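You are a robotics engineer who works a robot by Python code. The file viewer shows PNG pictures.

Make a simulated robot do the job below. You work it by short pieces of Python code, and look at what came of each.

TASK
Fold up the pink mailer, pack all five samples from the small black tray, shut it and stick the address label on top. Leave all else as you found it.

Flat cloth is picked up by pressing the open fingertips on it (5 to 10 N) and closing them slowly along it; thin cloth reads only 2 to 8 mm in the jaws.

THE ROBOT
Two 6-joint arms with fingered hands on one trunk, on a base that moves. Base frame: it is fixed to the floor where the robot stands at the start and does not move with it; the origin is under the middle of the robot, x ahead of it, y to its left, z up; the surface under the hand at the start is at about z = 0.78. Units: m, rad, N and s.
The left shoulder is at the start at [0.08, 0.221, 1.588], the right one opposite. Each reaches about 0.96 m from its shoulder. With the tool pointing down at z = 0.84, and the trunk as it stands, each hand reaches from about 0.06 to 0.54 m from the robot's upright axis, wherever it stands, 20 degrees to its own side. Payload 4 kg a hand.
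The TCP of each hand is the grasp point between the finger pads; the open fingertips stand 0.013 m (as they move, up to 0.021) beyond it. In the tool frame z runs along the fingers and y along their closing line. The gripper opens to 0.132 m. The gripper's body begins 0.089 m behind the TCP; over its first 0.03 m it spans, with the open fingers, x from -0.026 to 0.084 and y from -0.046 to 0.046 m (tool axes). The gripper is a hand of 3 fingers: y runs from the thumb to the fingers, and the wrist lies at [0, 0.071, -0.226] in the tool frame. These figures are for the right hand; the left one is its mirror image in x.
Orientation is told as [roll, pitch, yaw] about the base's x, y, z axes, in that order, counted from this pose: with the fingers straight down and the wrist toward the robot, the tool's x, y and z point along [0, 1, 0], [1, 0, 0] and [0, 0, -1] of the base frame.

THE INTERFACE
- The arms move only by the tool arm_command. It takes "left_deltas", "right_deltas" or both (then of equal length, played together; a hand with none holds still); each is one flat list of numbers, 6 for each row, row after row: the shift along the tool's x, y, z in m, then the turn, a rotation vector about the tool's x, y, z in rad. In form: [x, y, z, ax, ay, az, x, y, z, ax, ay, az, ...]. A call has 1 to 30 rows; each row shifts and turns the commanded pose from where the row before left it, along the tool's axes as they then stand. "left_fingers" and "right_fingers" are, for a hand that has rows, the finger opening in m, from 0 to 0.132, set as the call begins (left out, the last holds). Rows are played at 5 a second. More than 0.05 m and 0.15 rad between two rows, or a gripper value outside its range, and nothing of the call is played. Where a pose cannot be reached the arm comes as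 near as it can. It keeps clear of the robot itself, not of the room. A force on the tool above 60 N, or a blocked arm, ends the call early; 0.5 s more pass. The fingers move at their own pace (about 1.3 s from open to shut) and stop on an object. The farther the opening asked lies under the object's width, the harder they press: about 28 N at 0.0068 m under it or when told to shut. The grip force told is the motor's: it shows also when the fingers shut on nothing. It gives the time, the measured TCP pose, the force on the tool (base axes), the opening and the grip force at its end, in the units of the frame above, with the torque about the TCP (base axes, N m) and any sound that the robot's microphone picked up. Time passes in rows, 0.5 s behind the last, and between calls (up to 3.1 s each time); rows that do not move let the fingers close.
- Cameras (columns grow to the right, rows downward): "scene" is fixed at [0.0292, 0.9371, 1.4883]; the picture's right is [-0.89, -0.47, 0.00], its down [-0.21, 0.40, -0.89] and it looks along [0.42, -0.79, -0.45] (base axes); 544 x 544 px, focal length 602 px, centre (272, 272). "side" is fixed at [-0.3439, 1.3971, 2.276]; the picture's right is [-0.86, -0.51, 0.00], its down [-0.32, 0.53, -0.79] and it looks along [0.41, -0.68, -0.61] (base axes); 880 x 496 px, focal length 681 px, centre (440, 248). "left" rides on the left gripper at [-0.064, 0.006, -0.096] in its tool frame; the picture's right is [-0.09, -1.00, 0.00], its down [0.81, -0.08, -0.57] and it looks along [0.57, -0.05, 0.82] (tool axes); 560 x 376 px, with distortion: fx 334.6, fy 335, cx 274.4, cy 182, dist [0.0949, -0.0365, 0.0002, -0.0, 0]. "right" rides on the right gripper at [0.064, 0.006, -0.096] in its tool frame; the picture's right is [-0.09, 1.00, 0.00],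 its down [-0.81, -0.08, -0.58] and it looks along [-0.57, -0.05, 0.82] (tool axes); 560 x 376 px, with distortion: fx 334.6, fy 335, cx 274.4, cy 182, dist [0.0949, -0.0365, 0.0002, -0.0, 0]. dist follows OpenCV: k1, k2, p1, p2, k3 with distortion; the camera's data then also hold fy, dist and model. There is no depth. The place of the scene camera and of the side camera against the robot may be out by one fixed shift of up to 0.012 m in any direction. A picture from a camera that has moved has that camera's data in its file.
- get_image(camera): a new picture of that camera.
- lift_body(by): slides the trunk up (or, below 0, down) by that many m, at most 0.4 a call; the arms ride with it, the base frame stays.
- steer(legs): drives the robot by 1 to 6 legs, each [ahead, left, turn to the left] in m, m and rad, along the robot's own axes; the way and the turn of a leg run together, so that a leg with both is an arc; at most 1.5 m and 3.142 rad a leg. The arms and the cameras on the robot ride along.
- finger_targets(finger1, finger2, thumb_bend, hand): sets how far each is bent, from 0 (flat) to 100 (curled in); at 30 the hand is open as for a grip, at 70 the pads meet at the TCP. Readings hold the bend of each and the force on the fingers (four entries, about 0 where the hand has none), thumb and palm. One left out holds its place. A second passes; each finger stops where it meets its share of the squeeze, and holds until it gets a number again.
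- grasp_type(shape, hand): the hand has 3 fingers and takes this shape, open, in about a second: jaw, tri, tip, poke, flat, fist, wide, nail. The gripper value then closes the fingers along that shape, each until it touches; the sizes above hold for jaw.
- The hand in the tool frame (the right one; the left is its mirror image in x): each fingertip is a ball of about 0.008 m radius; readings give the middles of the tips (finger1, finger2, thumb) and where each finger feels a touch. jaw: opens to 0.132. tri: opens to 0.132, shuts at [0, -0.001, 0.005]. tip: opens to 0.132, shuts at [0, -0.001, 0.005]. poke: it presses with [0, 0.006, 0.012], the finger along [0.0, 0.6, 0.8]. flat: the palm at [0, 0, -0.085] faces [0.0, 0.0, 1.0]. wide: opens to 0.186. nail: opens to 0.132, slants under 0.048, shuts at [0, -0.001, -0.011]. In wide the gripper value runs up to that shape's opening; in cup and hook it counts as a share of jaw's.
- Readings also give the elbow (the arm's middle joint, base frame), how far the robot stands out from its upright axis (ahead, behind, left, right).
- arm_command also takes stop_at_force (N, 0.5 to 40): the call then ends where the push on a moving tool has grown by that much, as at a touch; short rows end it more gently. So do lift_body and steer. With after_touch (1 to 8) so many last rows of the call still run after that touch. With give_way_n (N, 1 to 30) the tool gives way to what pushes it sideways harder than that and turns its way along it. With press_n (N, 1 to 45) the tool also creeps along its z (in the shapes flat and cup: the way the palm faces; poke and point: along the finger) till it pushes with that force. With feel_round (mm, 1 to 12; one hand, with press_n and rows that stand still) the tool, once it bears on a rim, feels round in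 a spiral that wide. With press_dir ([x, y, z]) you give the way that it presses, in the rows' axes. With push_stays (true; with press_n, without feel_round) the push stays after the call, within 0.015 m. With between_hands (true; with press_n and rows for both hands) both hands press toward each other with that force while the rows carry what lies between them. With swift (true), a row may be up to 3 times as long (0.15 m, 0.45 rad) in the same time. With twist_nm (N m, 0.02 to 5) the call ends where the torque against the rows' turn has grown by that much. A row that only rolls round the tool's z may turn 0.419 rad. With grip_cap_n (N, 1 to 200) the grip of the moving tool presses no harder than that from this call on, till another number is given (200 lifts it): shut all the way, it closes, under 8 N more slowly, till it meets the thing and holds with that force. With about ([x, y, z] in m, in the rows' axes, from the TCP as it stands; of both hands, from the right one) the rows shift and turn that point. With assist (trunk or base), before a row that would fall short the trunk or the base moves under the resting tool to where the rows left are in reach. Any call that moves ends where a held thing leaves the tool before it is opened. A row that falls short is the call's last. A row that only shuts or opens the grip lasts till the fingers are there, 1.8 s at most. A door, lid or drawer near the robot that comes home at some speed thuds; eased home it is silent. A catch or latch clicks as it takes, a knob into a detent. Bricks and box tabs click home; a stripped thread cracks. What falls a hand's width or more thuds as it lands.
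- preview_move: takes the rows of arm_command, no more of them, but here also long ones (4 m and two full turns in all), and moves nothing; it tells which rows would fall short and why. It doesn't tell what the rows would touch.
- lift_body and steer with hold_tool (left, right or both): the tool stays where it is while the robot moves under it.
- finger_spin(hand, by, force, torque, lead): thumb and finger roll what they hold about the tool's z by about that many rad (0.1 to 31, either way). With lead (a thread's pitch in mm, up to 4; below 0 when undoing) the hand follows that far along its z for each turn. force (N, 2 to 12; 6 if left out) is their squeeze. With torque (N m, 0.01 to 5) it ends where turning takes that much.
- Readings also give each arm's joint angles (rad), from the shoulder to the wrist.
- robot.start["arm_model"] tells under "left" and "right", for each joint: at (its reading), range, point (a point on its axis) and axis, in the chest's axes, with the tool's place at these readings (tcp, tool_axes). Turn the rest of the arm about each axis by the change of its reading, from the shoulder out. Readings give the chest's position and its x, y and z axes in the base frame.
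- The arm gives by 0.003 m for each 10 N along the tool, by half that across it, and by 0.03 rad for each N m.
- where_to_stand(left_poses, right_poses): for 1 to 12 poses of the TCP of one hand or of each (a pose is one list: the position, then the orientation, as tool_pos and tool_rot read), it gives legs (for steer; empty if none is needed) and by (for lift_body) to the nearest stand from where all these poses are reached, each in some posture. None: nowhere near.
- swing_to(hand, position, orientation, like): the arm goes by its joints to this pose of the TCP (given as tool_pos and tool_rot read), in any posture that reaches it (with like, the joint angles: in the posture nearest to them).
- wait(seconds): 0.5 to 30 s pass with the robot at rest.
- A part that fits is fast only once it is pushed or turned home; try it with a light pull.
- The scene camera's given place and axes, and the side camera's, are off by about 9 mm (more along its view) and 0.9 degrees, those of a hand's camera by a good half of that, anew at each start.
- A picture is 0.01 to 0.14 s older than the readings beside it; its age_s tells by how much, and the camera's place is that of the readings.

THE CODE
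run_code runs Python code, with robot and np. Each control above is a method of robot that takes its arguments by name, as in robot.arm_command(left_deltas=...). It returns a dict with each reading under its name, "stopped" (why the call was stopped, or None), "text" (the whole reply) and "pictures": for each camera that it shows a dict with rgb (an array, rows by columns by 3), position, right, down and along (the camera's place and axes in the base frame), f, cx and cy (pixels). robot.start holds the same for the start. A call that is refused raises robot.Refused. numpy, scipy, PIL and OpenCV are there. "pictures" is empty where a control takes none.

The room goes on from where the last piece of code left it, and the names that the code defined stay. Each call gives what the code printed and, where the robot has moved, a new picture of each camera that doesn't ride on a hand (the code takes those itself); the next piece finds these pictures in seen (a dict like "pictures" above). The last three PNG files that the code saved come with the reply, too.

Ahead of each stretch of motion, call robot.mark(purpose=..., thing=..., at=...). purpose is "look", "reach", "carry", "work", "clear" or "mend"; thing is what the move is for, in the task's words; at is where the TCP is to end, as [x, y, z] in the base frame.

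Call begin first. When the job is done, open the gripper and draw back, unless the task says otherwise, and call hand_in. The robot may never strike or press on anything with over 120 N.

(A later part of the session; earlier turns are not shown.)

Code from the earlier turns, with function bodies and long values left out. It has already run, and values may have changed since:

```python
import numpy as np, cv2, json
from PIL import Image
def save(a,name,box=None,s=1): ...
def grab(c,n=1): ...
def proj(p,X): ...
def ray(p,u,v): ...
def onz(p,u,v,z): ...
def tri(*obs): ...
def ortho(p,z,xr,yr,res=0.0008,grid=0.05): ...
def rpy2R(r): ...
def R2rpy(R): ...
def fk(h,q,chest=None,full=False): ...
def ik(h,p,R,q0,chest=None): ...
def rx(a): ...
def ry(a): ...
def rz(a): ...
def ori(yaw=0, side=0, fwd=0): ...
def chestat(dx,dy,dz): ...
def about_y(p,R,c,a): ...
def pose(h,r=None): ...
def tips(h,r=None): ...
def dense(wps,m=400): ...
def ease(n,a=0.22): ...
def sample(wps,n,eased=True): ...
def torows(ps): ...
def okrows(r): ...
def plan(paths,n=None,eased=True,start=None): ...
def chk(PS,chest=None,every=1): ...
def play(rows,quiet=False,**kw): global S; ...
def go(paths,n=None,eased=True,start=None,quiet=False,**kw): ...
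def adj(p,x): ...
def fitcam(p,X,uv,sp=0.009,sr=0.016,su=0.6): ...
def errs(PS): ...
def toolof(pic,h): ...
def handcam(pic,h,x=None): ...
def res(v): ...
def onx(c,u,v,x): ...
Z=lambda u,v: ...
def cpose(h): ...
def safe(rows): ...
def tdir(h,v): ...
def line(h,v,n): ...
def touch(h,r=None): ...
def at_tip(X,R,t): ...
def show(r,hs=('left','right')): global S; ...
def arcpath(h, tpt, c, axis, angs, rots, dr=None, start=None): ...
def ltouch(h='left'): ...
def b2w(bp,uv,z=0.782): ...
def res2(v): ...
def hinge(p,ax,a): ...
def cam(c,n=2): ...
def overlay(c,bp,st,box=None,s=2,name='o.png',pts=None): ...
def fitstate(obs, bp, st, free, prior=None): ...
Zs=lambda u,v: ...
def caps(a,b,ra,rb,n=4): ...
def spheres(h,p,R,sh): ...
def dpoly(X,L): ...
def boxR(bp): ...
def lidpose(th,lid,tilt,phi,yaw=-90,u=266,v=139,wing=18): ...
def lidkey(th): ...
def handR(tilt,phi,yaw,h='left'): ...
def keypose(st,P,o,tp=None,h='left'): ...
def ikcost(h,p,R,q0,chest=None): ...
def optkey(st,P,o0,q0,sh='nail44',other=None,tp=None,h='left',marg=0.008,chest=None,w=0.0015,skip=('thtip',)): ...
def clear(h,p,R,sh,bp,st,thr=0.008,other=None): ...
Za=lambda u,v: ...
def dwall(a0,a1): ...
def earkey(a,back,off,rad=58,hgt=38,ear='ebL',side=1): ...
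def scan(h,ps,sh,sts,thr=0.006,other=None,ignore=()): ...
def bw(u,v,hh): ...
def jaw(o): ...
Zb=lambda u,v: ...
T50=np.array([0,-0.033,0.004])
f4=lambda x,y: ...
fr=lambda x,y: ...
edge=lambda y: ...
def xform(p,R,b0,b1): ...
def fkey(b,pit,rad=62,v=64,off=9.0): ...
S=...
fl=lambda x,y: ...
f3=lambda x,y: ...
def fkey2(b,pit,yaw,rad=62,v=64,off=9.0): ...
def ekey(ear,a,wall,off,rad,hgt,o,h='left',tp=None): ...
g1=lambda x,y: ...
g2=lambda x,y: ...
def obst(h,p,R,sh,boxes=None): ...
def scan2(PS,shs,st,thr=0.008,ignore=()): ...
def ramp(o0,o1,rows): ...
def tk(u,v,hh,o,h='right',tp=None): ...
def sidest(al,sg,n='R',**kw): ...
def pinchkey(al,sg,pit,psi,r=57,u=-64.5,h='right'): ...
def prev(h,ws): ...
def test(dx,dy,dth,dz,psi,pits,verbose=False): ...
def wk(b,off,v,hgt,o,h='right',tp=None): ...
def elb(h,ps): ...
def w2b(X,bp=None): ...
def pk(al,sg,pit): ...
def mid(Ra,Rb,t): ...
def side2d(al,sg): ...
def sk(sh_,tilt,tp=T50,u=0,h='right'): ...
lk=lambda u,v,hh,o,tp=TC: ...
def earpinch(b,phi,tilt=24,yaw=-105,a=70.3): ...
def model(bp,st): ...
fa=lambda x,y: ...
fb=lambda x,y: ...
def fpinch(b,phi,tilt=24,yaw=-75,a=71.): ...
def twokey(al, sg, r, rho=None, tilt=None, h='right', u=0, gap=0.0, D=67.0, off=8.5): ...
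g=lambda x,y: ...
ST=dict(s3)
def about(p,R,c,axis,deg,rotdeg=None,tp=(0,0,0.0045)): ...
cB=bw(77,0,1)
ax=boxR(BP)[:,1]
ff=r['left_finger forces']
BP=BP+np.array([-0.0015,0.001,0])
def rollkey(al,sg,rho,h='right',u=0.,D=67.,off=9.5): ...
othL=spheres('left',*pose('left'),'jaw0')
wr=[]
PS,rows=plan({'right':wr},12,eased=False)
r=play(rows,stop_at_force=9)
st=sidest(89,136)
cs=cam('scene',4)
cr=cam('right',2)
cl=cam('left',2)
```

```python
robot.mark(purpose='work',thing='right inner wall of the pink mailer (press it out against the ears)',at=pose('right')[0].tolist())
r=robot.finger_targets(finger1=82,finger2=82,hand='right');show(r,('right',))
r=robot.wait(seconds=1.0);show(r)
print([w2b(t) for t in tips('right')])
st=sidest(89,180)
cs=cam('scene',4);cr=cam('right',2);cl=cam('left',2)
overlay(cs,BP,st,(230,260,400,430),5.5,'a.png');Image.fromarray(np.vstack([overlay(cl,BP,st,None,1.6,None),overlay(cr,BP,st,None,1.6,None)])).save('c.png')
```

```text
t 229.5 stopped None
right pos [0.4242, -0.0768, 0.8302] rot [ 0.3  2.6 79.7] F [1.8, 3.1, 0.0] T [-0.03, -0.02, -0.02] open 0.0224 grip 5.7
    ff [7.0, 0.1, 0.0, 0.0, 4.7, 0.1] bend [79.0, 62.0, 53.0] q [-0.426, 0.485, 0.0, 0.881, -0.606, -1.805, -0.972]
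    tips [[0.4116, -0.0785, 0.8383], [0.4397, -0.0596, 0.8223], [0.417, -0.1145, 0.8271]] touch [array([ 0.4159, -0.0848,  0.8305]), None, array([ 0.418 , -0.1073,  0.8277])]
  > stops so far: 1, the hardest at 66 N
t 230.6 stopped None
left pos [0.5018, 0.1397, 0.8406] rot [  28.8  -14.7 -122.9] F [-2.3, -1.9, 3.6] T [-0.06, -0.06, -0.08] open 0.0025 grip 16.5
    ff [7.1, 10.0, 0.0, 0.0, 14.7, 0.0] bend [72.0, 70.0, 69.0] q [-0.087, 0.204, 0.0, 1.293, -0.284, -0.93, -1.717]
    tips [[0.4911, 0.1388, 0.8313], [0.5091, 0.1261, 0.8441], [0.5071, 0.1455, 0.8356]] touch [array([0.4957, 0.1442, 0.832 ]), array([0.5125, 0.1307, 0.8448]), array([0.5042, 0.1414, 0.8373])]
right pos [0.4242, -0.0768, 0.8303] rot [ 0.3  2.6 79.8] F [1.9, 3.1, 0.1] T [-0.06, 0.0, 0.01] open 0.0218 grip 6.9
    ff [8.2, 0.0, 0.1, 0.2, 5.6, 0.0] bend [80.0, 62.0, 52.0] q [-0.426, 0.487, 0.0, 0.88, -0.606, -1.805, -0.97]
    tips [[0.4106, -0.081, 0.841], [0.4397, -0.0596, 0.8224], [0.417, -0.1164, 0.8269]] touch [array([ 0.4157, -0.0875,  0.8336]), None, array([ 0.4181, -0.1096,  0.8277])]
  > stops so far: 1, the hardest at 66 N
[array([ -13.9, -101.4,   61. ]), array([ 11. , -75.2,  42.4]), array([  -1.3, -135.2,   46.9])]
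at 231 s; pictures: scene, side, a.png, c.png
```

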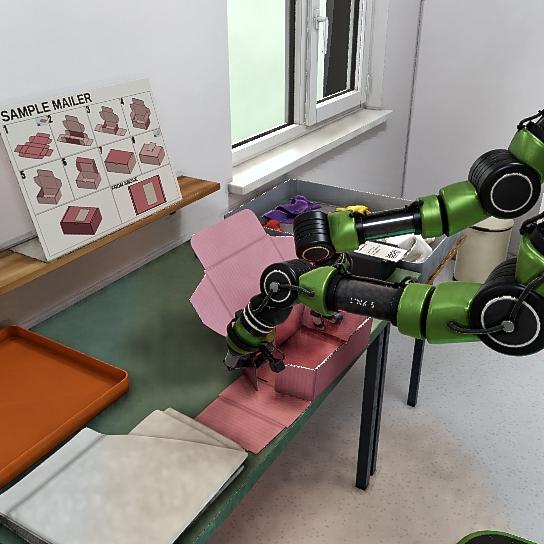

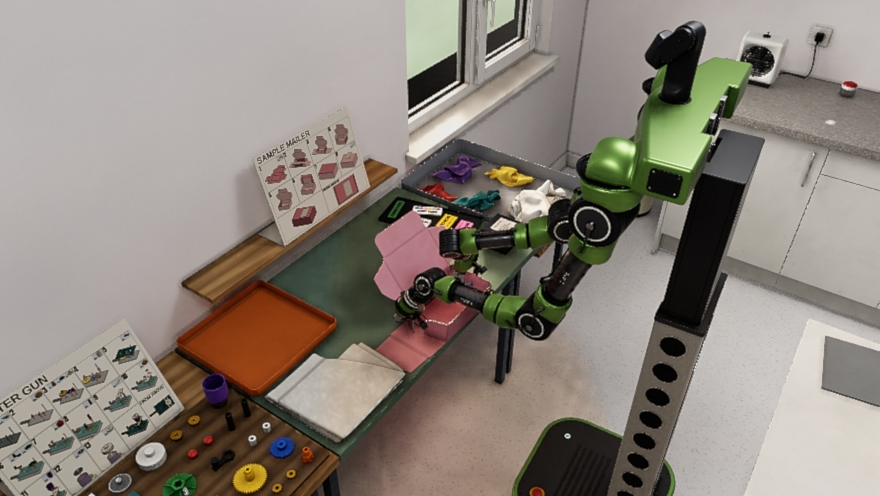

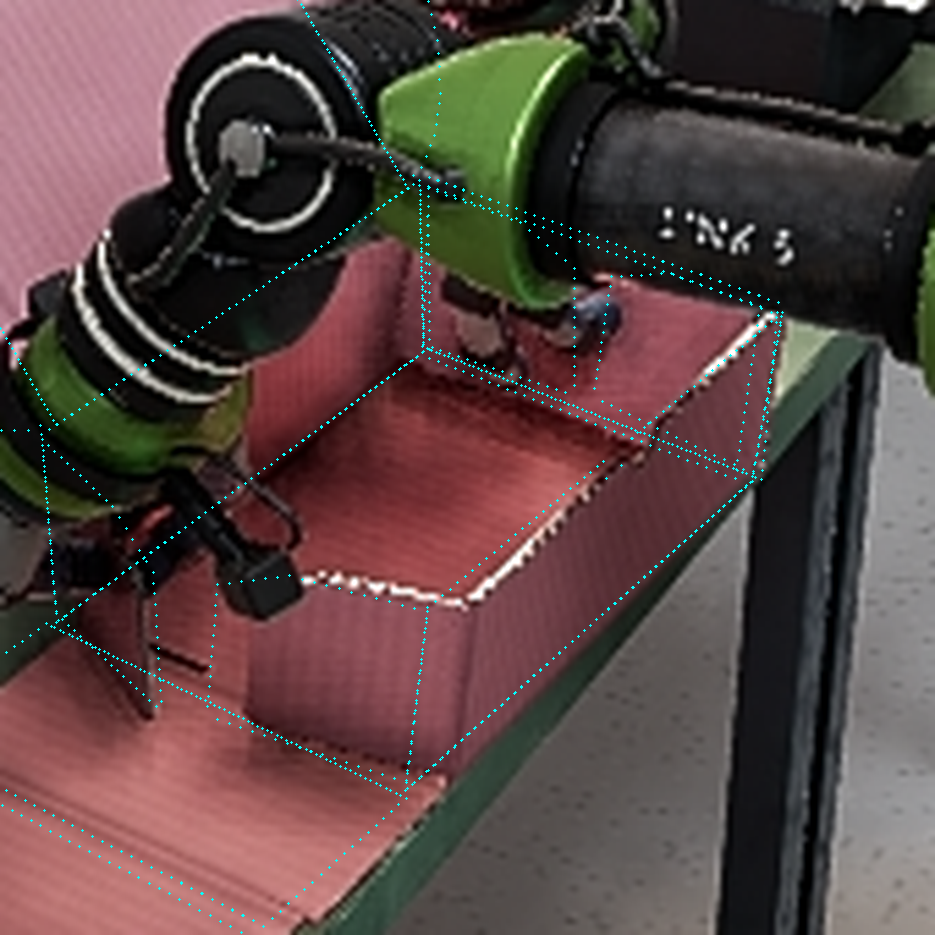

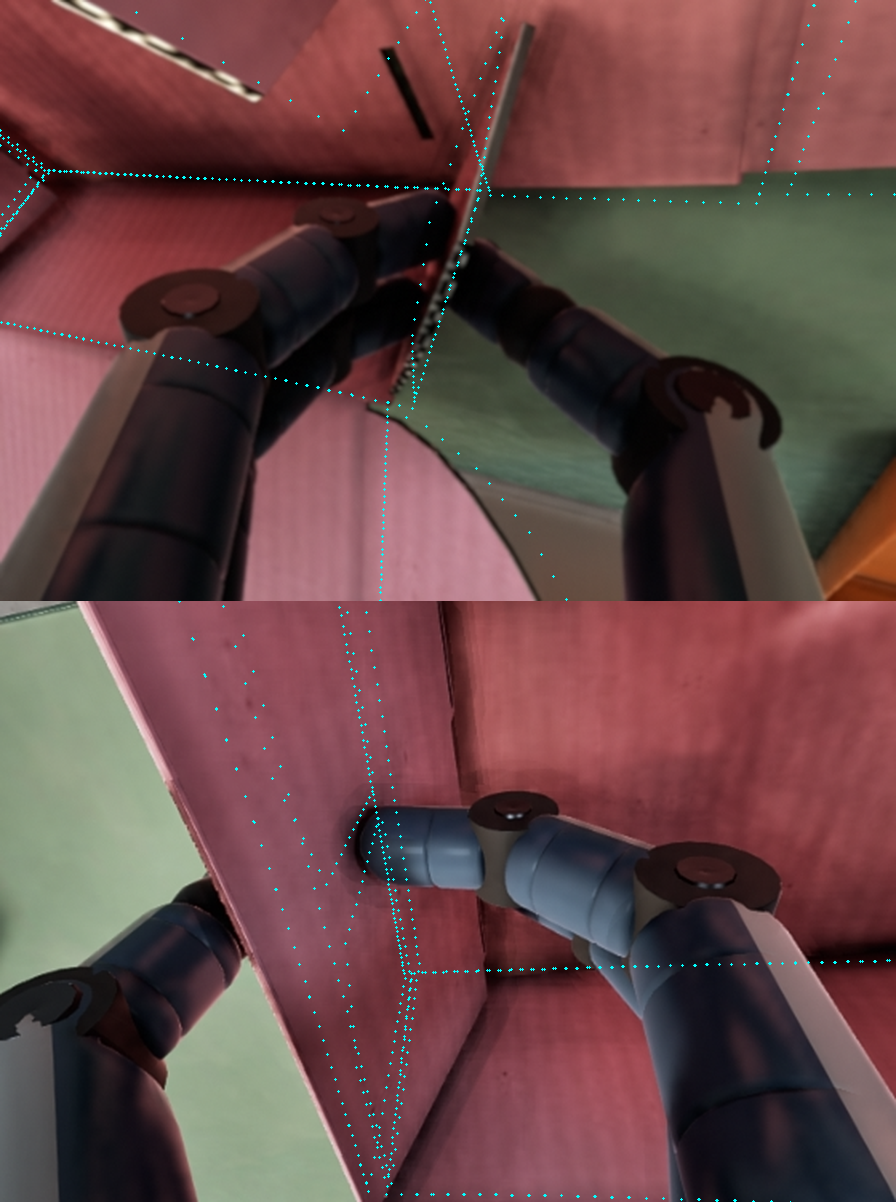

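```python
cs=cam('scene',5);cr=cam('right',4);cl=cam('left',3)
save(cs['rgb'],'a.png',(185,290,385,465),5);save(np.clip(cr['rgb']*1.5,0,255).astype(np.uint8),'c.png',None,1.6);save(np.clip(cl['rgb']*1.5,0,255).astype(np.uint8),'b.png',None,1.6)
```

```text
at 231 s; pictures: a.png, c.png, b.png
```

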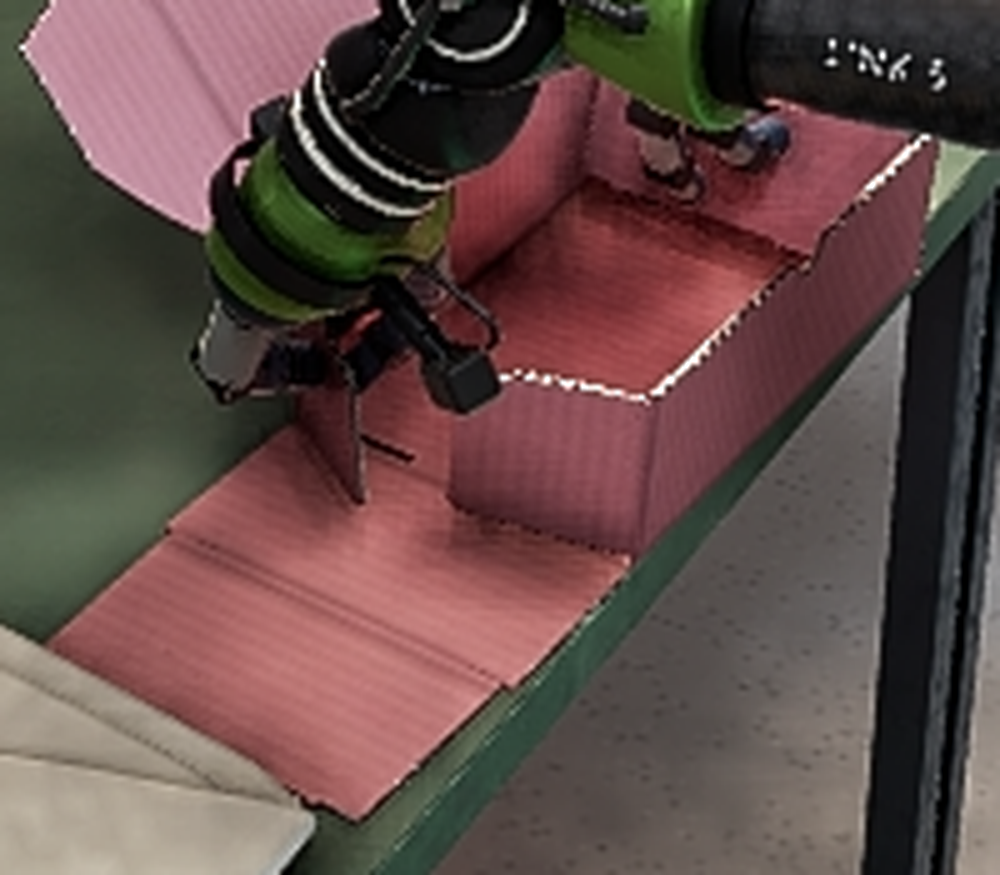

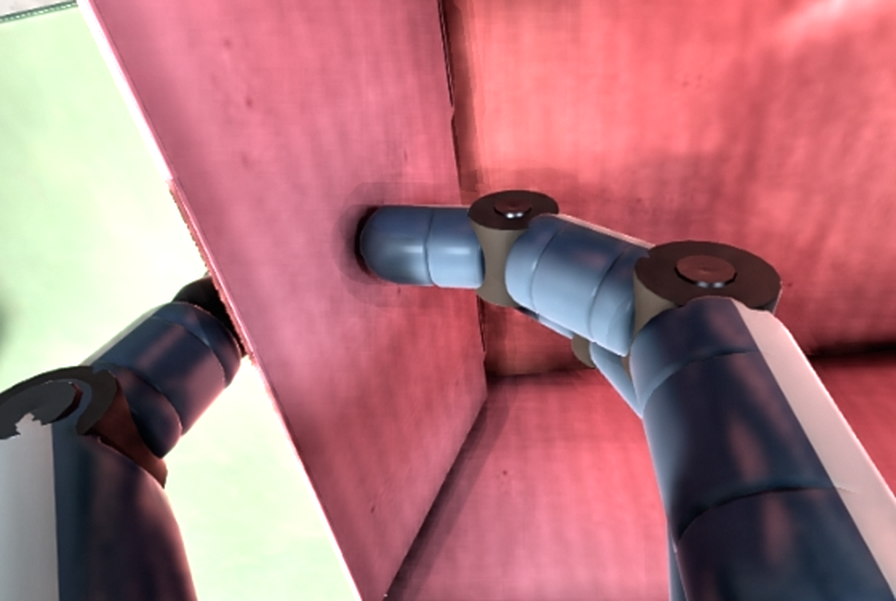

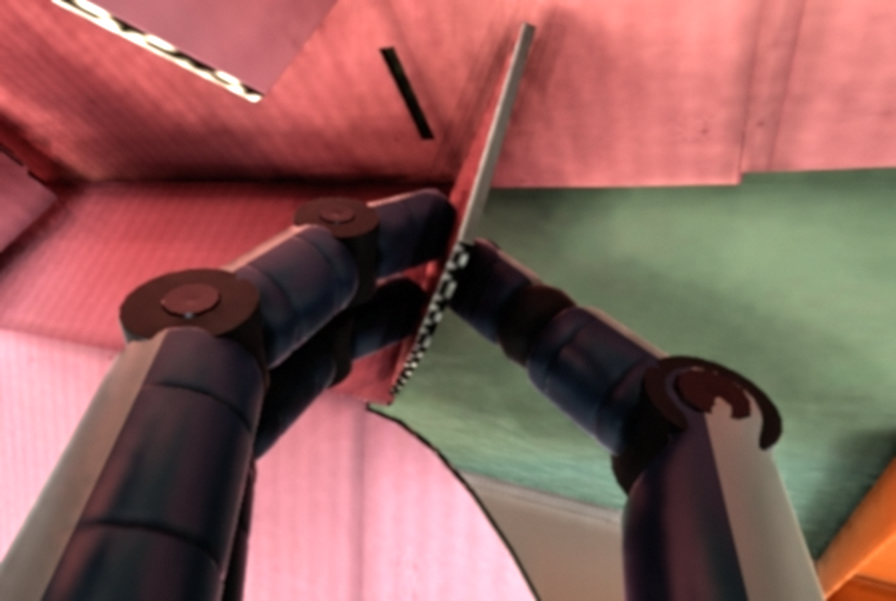

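```python
fa=lambda x,y:(185+x/5,290+y/5)
obs=[(cs,('outL',79.5,198),fa(166,529)),(cs,('outL',-79.5,198),fa(512,689)),(cs,('inL',-71.5,280),fa(358,820)),(cs,('floor',25,112.5),fa(413,458)),(cs,('front',-155.7,116),fa(649,398)),(cs,('front',-155.7,-116),fa(930,136)),(cs,('front',-77,-116),fa(918,275)),(cs,('wingL',275,177.4),fa(20,49)),(cs,('inR',71.5,-280,-1.5),fa(585,176)),
(cl,('floor',25,112.5,1.5),fl(386,48)),(cl,('floor',56,112.5,1.5),fl(427,138)),(cl,('outL',79.5,198,1.5),fl(741,185)),(cl,('ebL',82,188),fl(529,25)),(cl,('ebL',138,189),fl(463,245)),(cl,('back',156,116),fl(393,400)),(cl,('efL',-138,189),fl(258,97)),(cl,('inR',71.5,-280,-1.5),fl(57,196)),
(cr,('inR',71.5,-280,-1.5),fl(487,395)),(cr,('inR',-24,-280,-1.5),fl(450,122))]
b3,s3=fitstate(obs,BP+[-0.005,-0.005,0.05],sidest(85,160),['x','y','yaw','back','lid','front','efL','ebL','outR','inR'])
print([w2b(t,b3) for t in tips('right')],w2b(pose('right')[0],b3))
overlay(cs,b3,s3,(185,290,385,465),5,'a.png');overlay(cr,b3,s3,None,1.6,'c.png');None
```

```text
bp [0.4394 0.0076] -7.92 {'back': np.float64(84.1), 'lid': np.float64(-33.3), 'wingL': np.float64(3.2), 'ebL': np.float64(57.6), 'flap': np.float64(-5.2), 'ebR': 90.0, 'front': np.float64(85.0), 'efL': np.float64(75.9), 'efR': 90.0, 'outR': np.float64(82.8), 'spR': 80.0, 'inR': np.float64(76.0), 'tip': 0.0} res [-1.2, -2.2, -1.1, -1.1, -2.0, -1.8, -0.8, -0.5, -0.3, -1.2, 2.8, -3.4, -0.4, -0.6, -1.1, -2.0, -0.6, -1.8, 1.9, -2.0, 1.2, -2.0, -3.3, 0.2, -0.2, -3.7, 0.8, 1.5, -0.2, 0.7, 0.0, 0.1, 0.6, -1.6, -2.0, -0.0, 1.6, 2.1]
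[array([-16.3, -91.7,  61. ]), array([  9.6, -66.6,  42.4]), array([  -5.1, -126. ,   46.9])] [ -3.4 -85.7  50.3]
at 231 s; pictures: a.png, c.png
```

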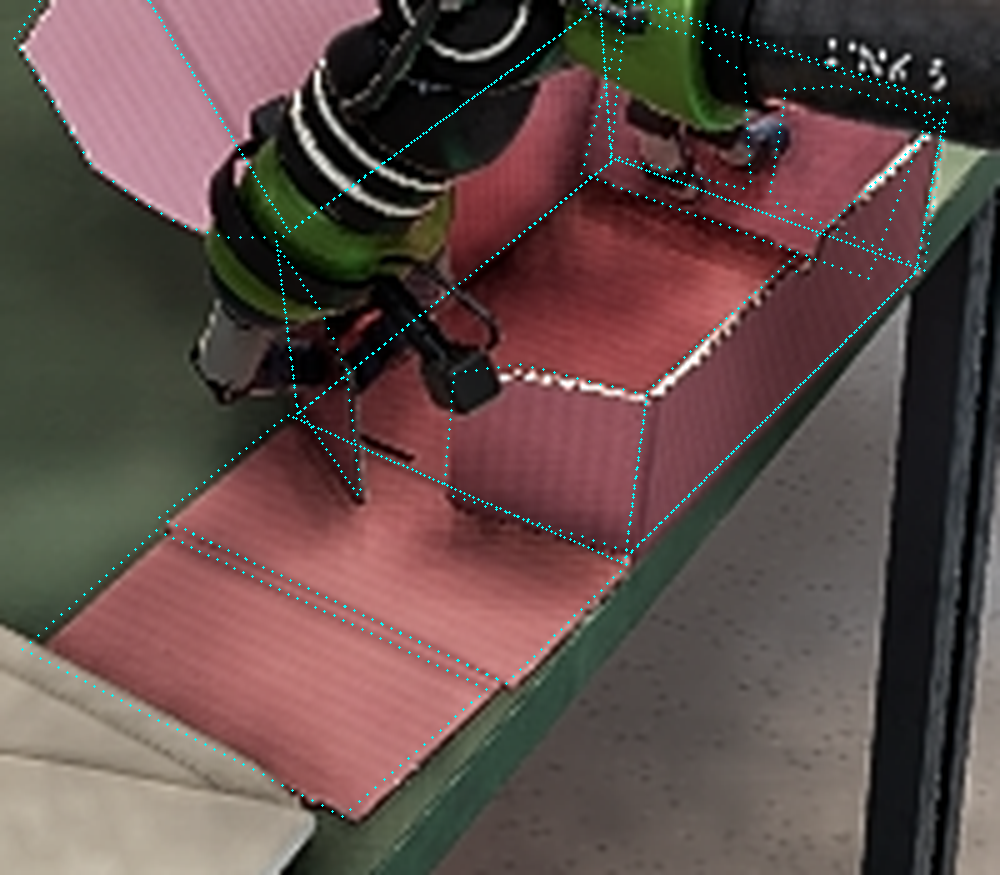

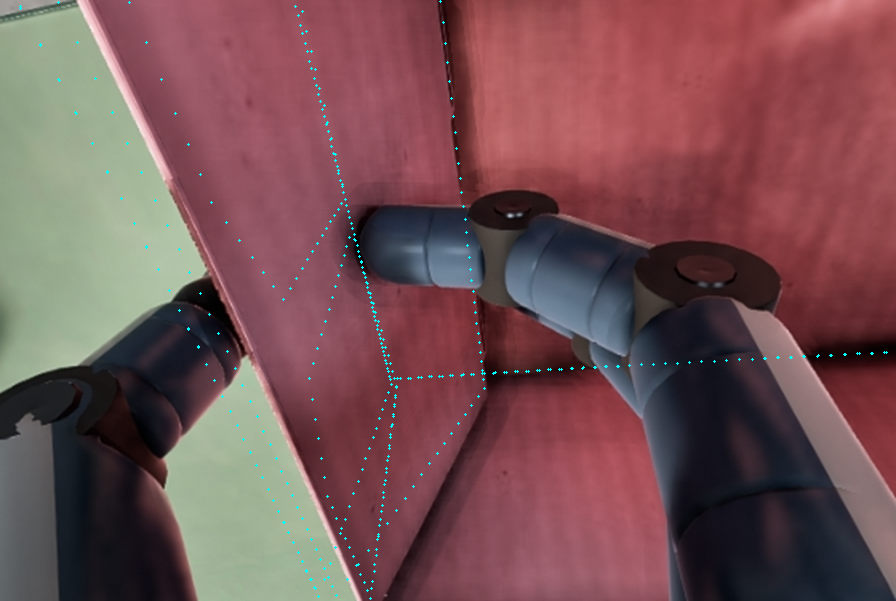

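```python
for hh in (80,83,86):
    print(hh,[w2b(onz(cr,*fl(x,y),0.78+hh/1000),b3) for x,y in((77,0),(92,0),(360,598),(380,598))])
for hh in (3,8,13,18):
    print(hh,[w2b(onz(cr,*fl(x,y),0.78+hh/1000),b3) for x,y in((487,395),(450,122),(441,0))])
print('floor/back line',[w2b(onz(cr,*fl(x,y),0.7825),b3) for x,y in((500,376),(580,370),(810,360),(890,356))])
print(w2b(cr['position'],b3))
cd=cam('side',6);save(cd['rgb'],'a.png',(400,250,510,345),8);save(np.clip(cr['rgb']*1.3,0,255).astype(np.uint8),'c.png',(40,0,340,376),2.7)
```

```text
80 [array([ -62.9, -121.2,   80. ]), array([ -62.7, -119.4,   80. ]), array([  79.7, -117.5,   80. ]), array([  80. , -112.1,   80. ])]
83 [array([ -63.1, -119.2,   83. ]), array([ -62.9, -117.5,   83. ]), array([  73.7, -115.7,   83. ]), array([  74. , -110.5,   83. ])]
86 [array([ -63.2, -117.2,   86. ]), array([ -63. , -115.6,   86. ]), array([  67.7, -113.8,   86. ]), array([  67.9, -108.9,   86. ])]
3 [array([ 86.4, -82. ,   3. ]), array([-20.4, -83.8,   3. ]), array([-49.5, -82.6,   3. ])]
8 [array([ 81.3, -81.7,   8. ]), array([-22. , -83.5,   8. ]), array([-50.1, -82.3,   8. ])]
13 [array([ 76.2, -81.5,  13. ]), array([-23.5, -83.1,  13. ]), array([-50.6, -82. ,  13. ])]
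18 [array([ 71.1, -81.2,  18. ]), array([-25. , -82.8,  18. ]), array([-51.2, -81.7,  18. ])]
floor/back line [array([ 77.3, -76.3,   2.5]), array([ 76.5, -46.8,   2.5]), array([77.3, 29.9,  2.5]), array([77.2, 54. ,  2.5])]
[-66.5 -73.5 152.6]
at 231 s; pictures: a.png, c.png
```

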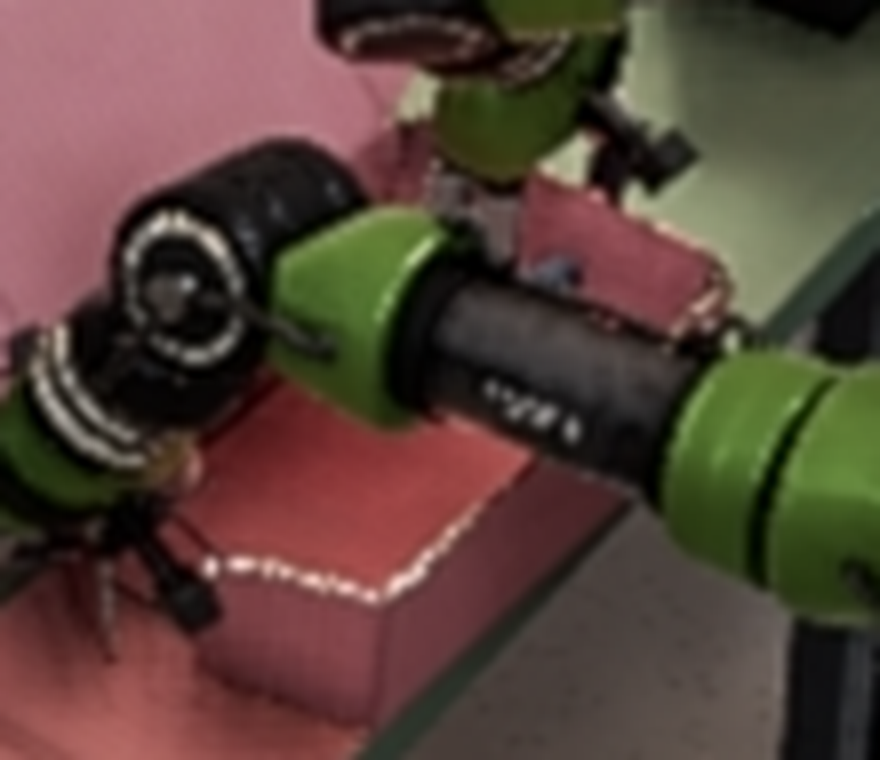

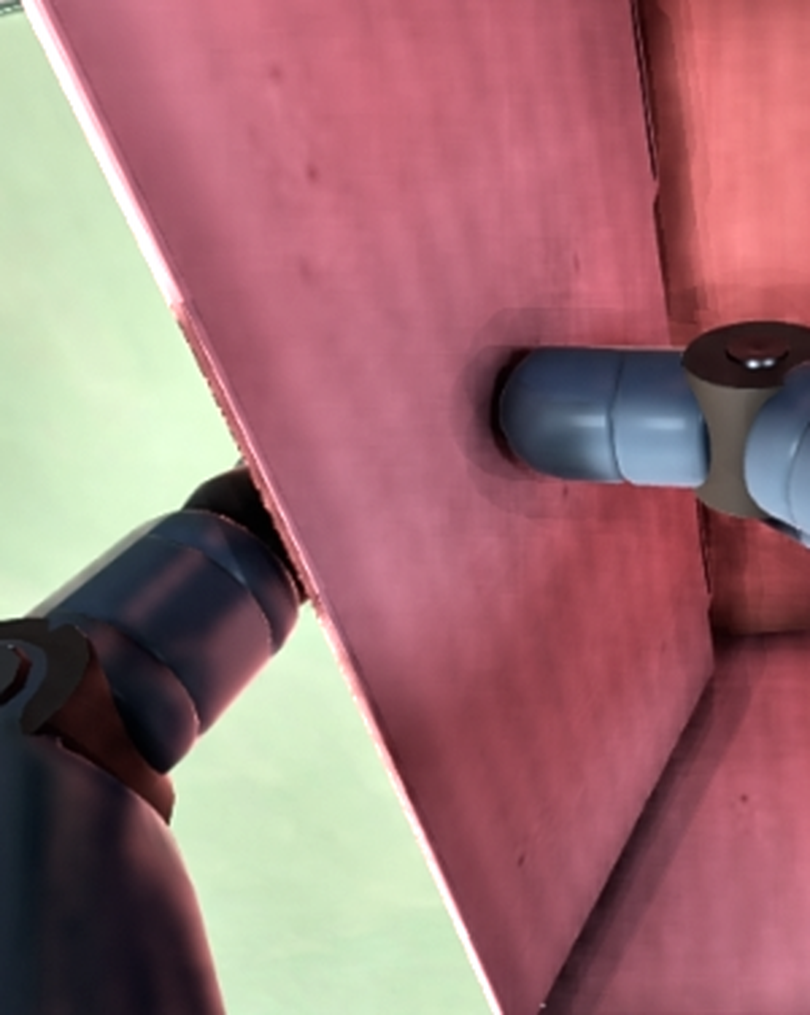

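```python
BP=b3+np.array([0,0.001,np.radians(-0.5)]);ST=dict(s3,outR=90.,spR=58.,inR=97.)
Z0=np.array([0,0,0.0045])
k1=tk(0,-105,29,(0,0,-90),'right',Z0);k2=tk(0,-115.5,27,(0,0,-90),'right',Z0)
robot.mark(purpose='work',thing='right inner wall of the pink mailer (press it out against the ears)',at=k2[0].tolist())
PS,rows=plan({'right':[k1]},6);r=play(rows,right_fingers=0.03);print([w2b(t) for t in tips('right')])
if not r['stopped'] and np.linalg.norm(r['right_contact_force'])<12:
    PS,rows=plan({'right':[k2]},4);rows={'right':np.vstack([rows['right'],np.zeros((3,6))])};r=play(rows,right_fingers=0.0);show(S,('left',))
print([w2b(t) for t in tips('right')])
st=sidest(90,180)
cs=cam('scene',4);cr=cam('right',2);cl=cam('left',2)
overlay(cs,BP,st,(230,260,400,430),5.5,'a.png');Image.fromarray(np.vstack([overlay(cl,BP,st,None,1.6,None),overlay(cr,BP,st,None,1.6,None)])).save('c.png')
```

```text
t 232.4 stopped None
right pos [0.4244, -0.0959, 0.8129] rot [-0.1  0.1 81.5] F [-0.1, 0.7, 0.3] T [0.02, -0.01, 0.01] open 0.0374 grip 0.0
    ff [0.1, 0.7, 0.0, 0.1, 0.3, 0.0] bend [58.0, 58.0, 60.0] q [-0.38, 0.438, 0.0, 0.915, -0.597, -1.724, -1.016]
    tips [[0.4163, -0.0655, 0.8083], [0.4409, -0.0684, 0.8078], [0.4207, -0.1211, 0.8087]] touch [None, array([ 0.4396, -0.0747,  0.8047]), array([ 0.4222, -0.112 ,  0.8089])]
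  > stops so far: 1, the hardest at 66 N
[array([-12. , -76.7,  28.3]), array([ 12.8, -76. ,  27.8]), array([   0.6, -131.1,   28.7])]
t 234.6 stopped None
right pos [0.4239, -0.1048, 0.8111] rot [-0.2 -0.1 81.5] F [0.8, 2.3, 0.3] T [0.02, -0.03, -0.01] open 0.0307 grip 0.0
    ff [0.9, 2.1, 0.0, 0.0, 0.0, 0.0] bend [62.0, 60.0, 61.0] q [-0.367, 0.422, 0.0, 0.935, -0.602, -1.717, -1.03]
    tips [[0.4157, -0.0811, 0.8062], [0.4398, -0.0832, 0.8062], [0.4211, -0.1282, 0.8075]] touch [array([ 0.4149, -0.088 ,  0.8039]), array([ 0.4386, -0.0893,  0.8047]), None]
  > stops so far: 1, the hardest at 66 N
t 234.6 stopped None
left pos [0.5032, 0.1398, 0.8405] rot [  28.5  -14.6 -123. ] F [-0.7, -1.6, 2.7] T [0.01, -0.03, -0.08] open 0.0015 grip 16.1
    ff [6.8, 9.7, 0.0, 0.0, 14.2, 0.0] bend [72.0, 70.0, 69.0] q [-0.087, 0.204, 0.0, 1.293, -0.286, -0.932, -1.717]
    tips [[0.494, 0.1396, 0.8318], [0.5105, 0.1262, 0.8439], [0.5085, 0.1456, 0.8356]] touch [array([0.4976, 0.1435, 0.8323]), array([0.5137, 0.1311, 0.844 ]), array([0.5053, 0.1412, 0.8357])]
  > stops so far: 1, the hardest at 66 N
[array([-10.3, -92.3,  26.2]), array([ 13.8, -90.8,  26.2]), array([   2. , -138.1,   27.5])]
at 236 s; pictures: scene, side, a.png, c.png
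```

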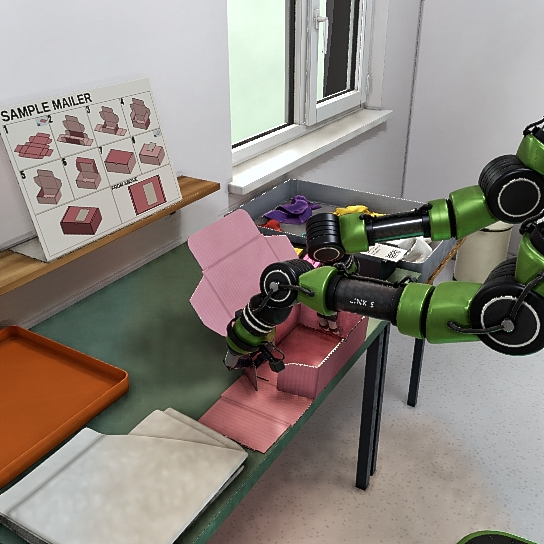

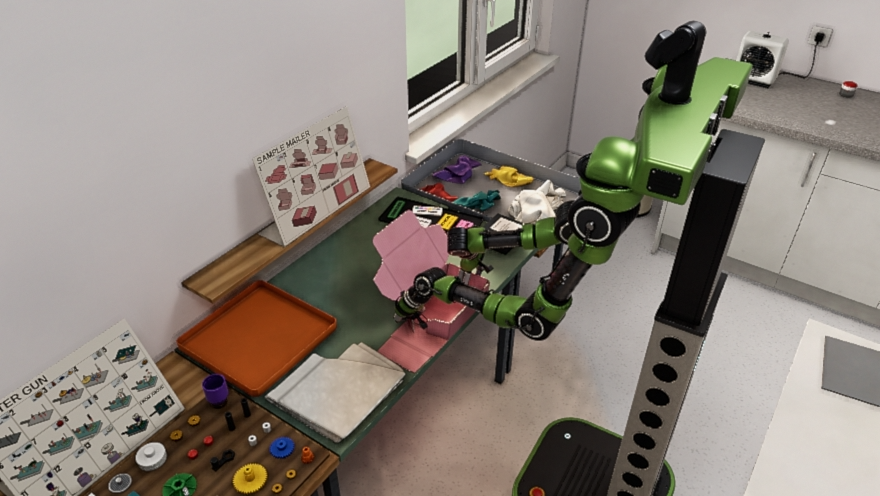

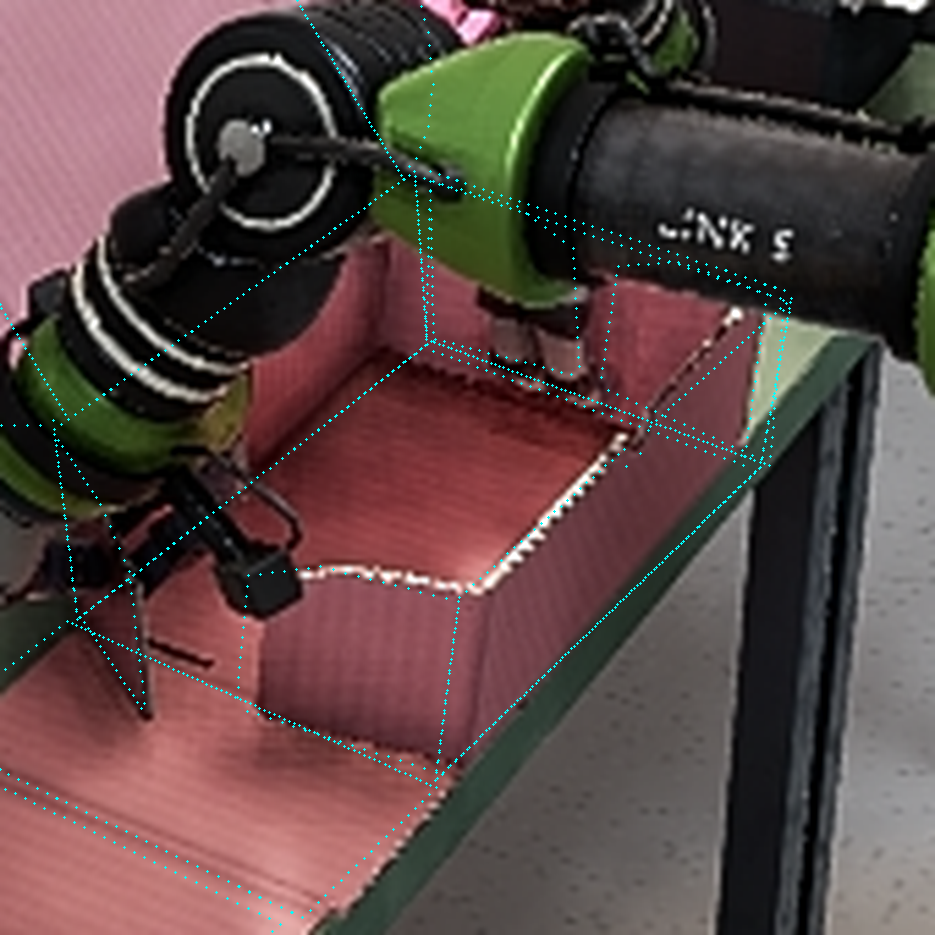

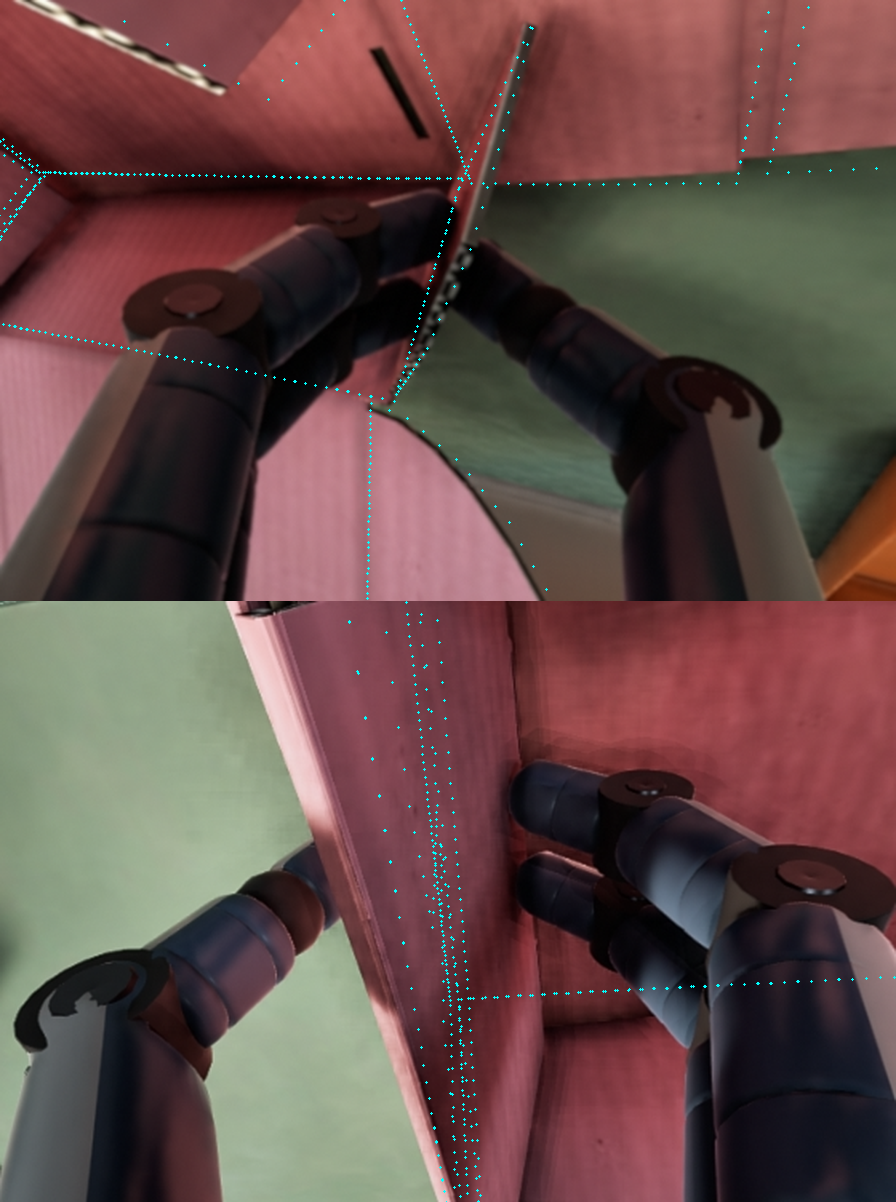

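```python
r=play({'right':np.zeros((6,6))},right_fingers=0.0,grip_cap_n=200);show(S,('left',))
print([w2b(t) for t in tips('right')])
cs=cam('scene',4);cr=cam('right',2);cl=cam('left',2)
overlay(cs,BP,st,(230,260,400,430),5.5,'a.png');Image.fromarray(np.vstack([overlay(cl,BP,st,None,1.6,None),overlay(cr,BP,st,None,1.6,None)])).save('c.png')
```

```text
t 239.5 stopped None
right pos [0.4238, -0.105, 0.8111] rot [-0.2  0.1 81.5] F [1.4, 2.5, 1.2] T [0.04, -0.04, 0.03] open 0.0304 grip 0.1
    ff [0.3, 2.7, 0.0, 0.0, 0.1, 0.0] bend [61.0, 61.0, 61.0] q [-0.367, 0.422, 0.0, 0.935, -0.602, -1.717, -1.03]
    tips [[0.415, -0.0808, 0.8056], [0.4394, -0.0848, 0.8063], [0.421, -0.1285, 0.8075]] touch [None, array([ 0.4384, -0.0902,  0.8046]), None]
  > stops so far: 1, the hardest at 66 N
t 239.5 stopped None
left pos [0.5032, 0.1397, 0.8405] rot [  28.5  -14.6 -123. ] F [-1.0, -2.9, 2.4] T [0.0, -0.07, -0.11] open 0.0014 grip 16.1
    ff [6.1, 10.4, 0.1, 0.0, 13.9, 0.1] bend [72.0, 70.0, 69.0] q [-0.087, 0.204, 0.0, 1.293, -0.286, -0.932, -1.717]
    tips [[0.494, 0.1395, 0.8318], [0.5105, 0.1261, 0.8439], [0.5085, 0.1455, 0.8356]] touch [array([0.4972, 0.1432, 0.8314]), array([0.5135, 0.1311, 0.8445]), array([0.5045, 0.1414, 0.8362])]
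  > stops so far: 1, the hardest at 66 N
[array([-11. , -92.1,  25.6]), array([ 13.7, -92.4,  26.3]), array([   1.9, -138.3,   27.5])]
at 241 s; pictures: scene, side, a.png, c.png
```

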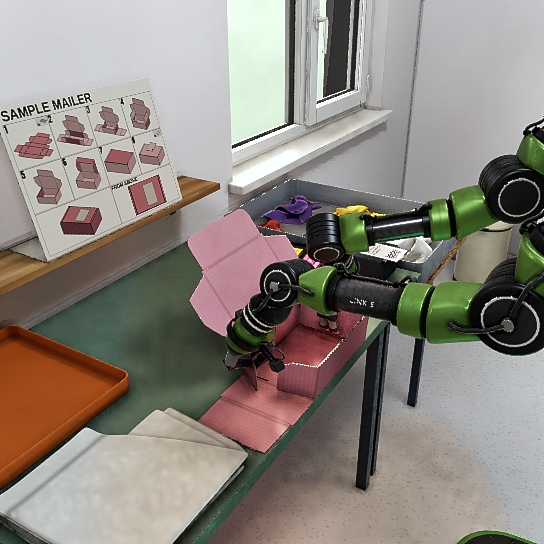

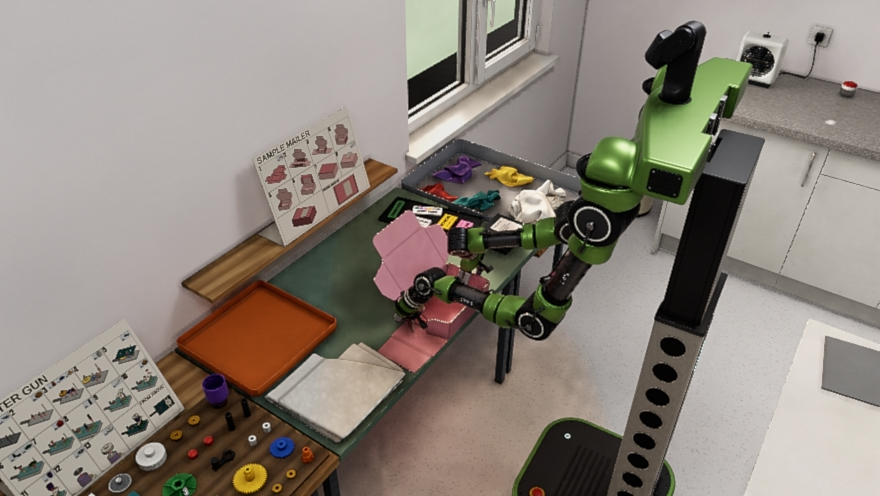

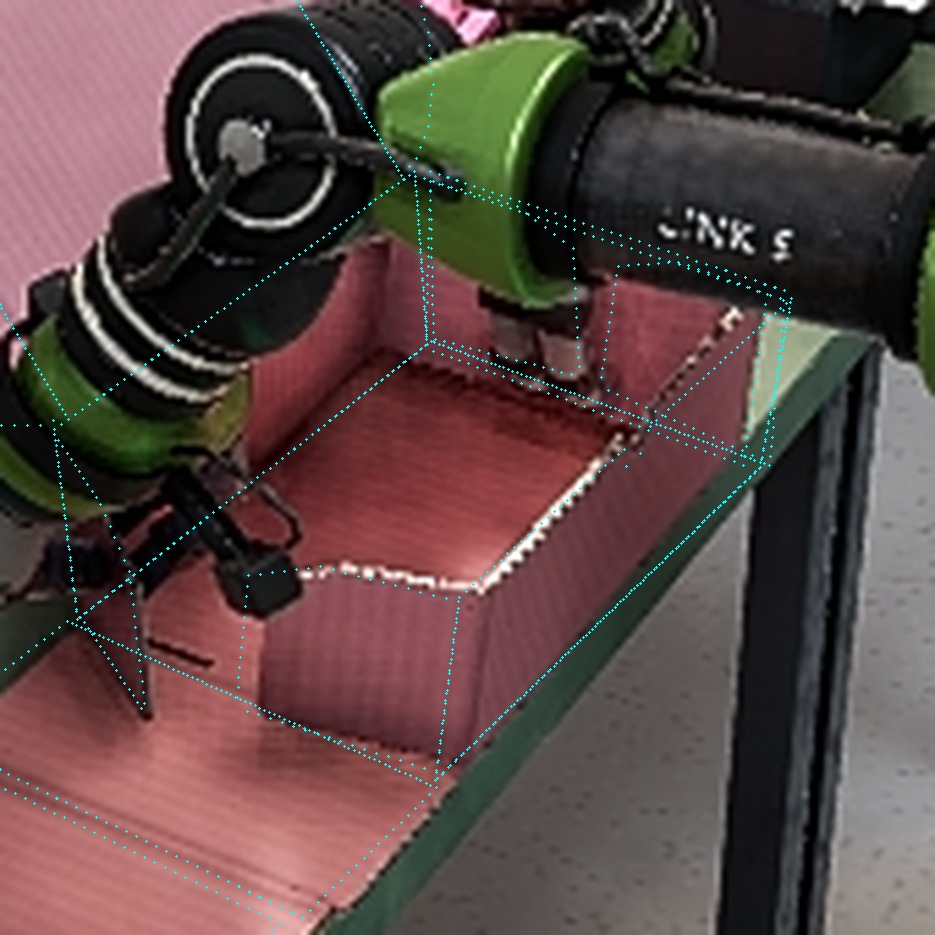

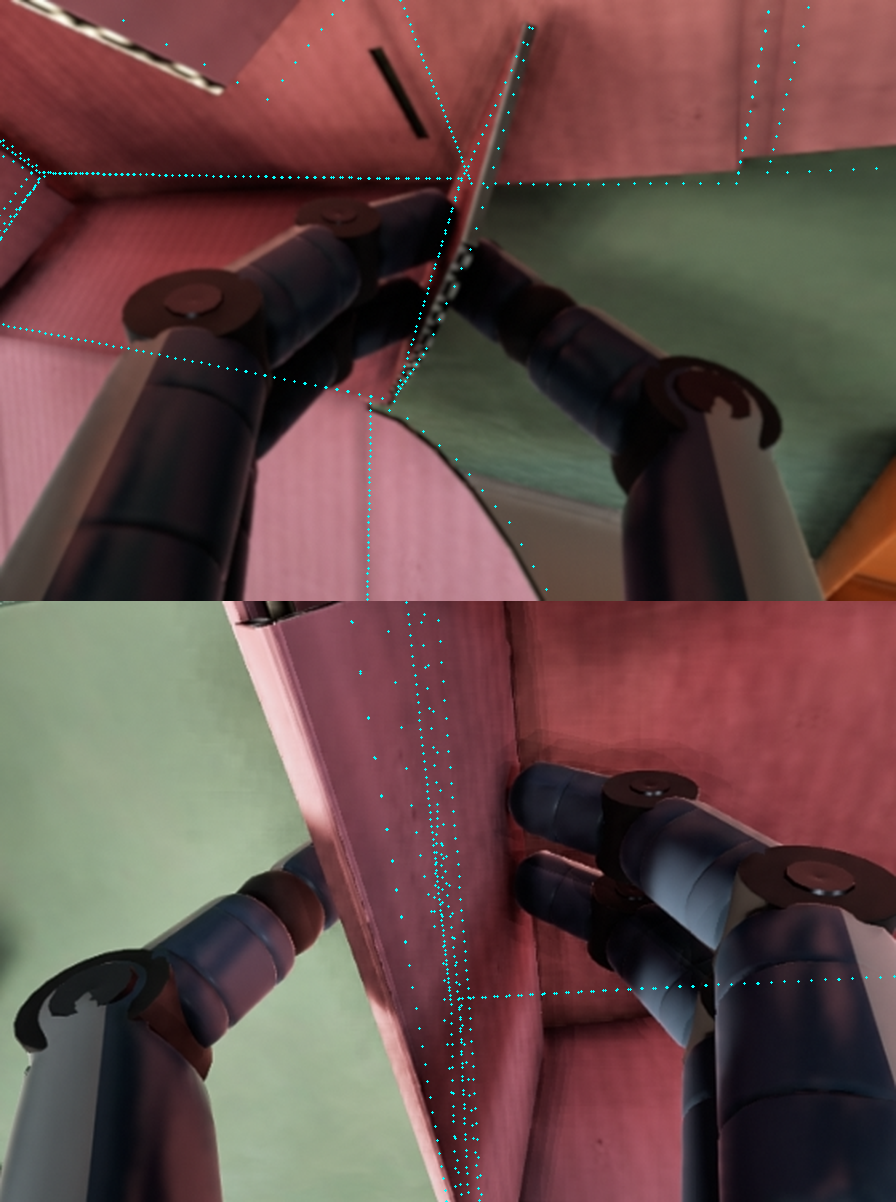

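```python
import inspect
show(S)
cs=cam('scene',3);cd=cam('side',3);cl=cam('left',3);cr=cam('right',3)
a=overlay(cs,BP,ST,None,1.8,None); Image.fromarray(a).save('a.png')
im=np.vstack([np.array(Image.fromarray(cl['rgb']).resize((1120,752),Image.LANCZOS)),np.array(Image.fromarray(cr['rgb']).resize((1120,752),Image.LANCZOS))]);Image.fromarray(im).save('b.png')
save(cd['rgb'],'c.png',(300,100,640,400),3)
```

```text
t 239.5 stopped None
left pos [0.5032, 0.1397, 0.8405] rot [  28.5  -14.6 -123. ] F [-1.0, -2.9, 2.4] T [0.0, -0.07, -0.11] open 0.0014 grip 16.1
    ff [6.1, 10.4, 0.1, 0.0, 13.9, 0.1] bend [72.0, 70.0, 69.0] q [-0.087, 0.204, 0.0, 1.293, -0.286, -0.932, -1.717]
    tips [[0.494, 0.1395, 0.8318], [0.5105, 0.1261, 0.8439], [0.5085, 0.1455, 0.8356]] touch [array([0.4972, 0.1432, 0.8314]), array([0.5135, 0.1311, 0.8445]), array([0.5045, 0.1414, 0.8362])]
right pos [0.4238, -0.105, 0.8111] rot [-0.2  0.1 81.5] F [1.4, 2.5, 1.2] T [0.04, -0.04, 0.03] open 0.0304 grip 0.1
    ff [0.3, 2.7, 0.0, 0.0, 0.1, 0.0] bend [61.0, 61.0, 61.0] q [-0.367, 0.422, 0.0, 0.935, -0.602, -1.717, -1.03]
    tips [[0.415, -0.0808, 0.8056], [0.4394, -0.0848, 0.8063], [0.421, -0.1285, 0.8075]] touch [None, array([ 0.4384, -0.0902,  0.8046]), None]
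  > stops so far: 1, the hardest at 66 N
at 244 s; pictures: a.png, b.png, c.png
```

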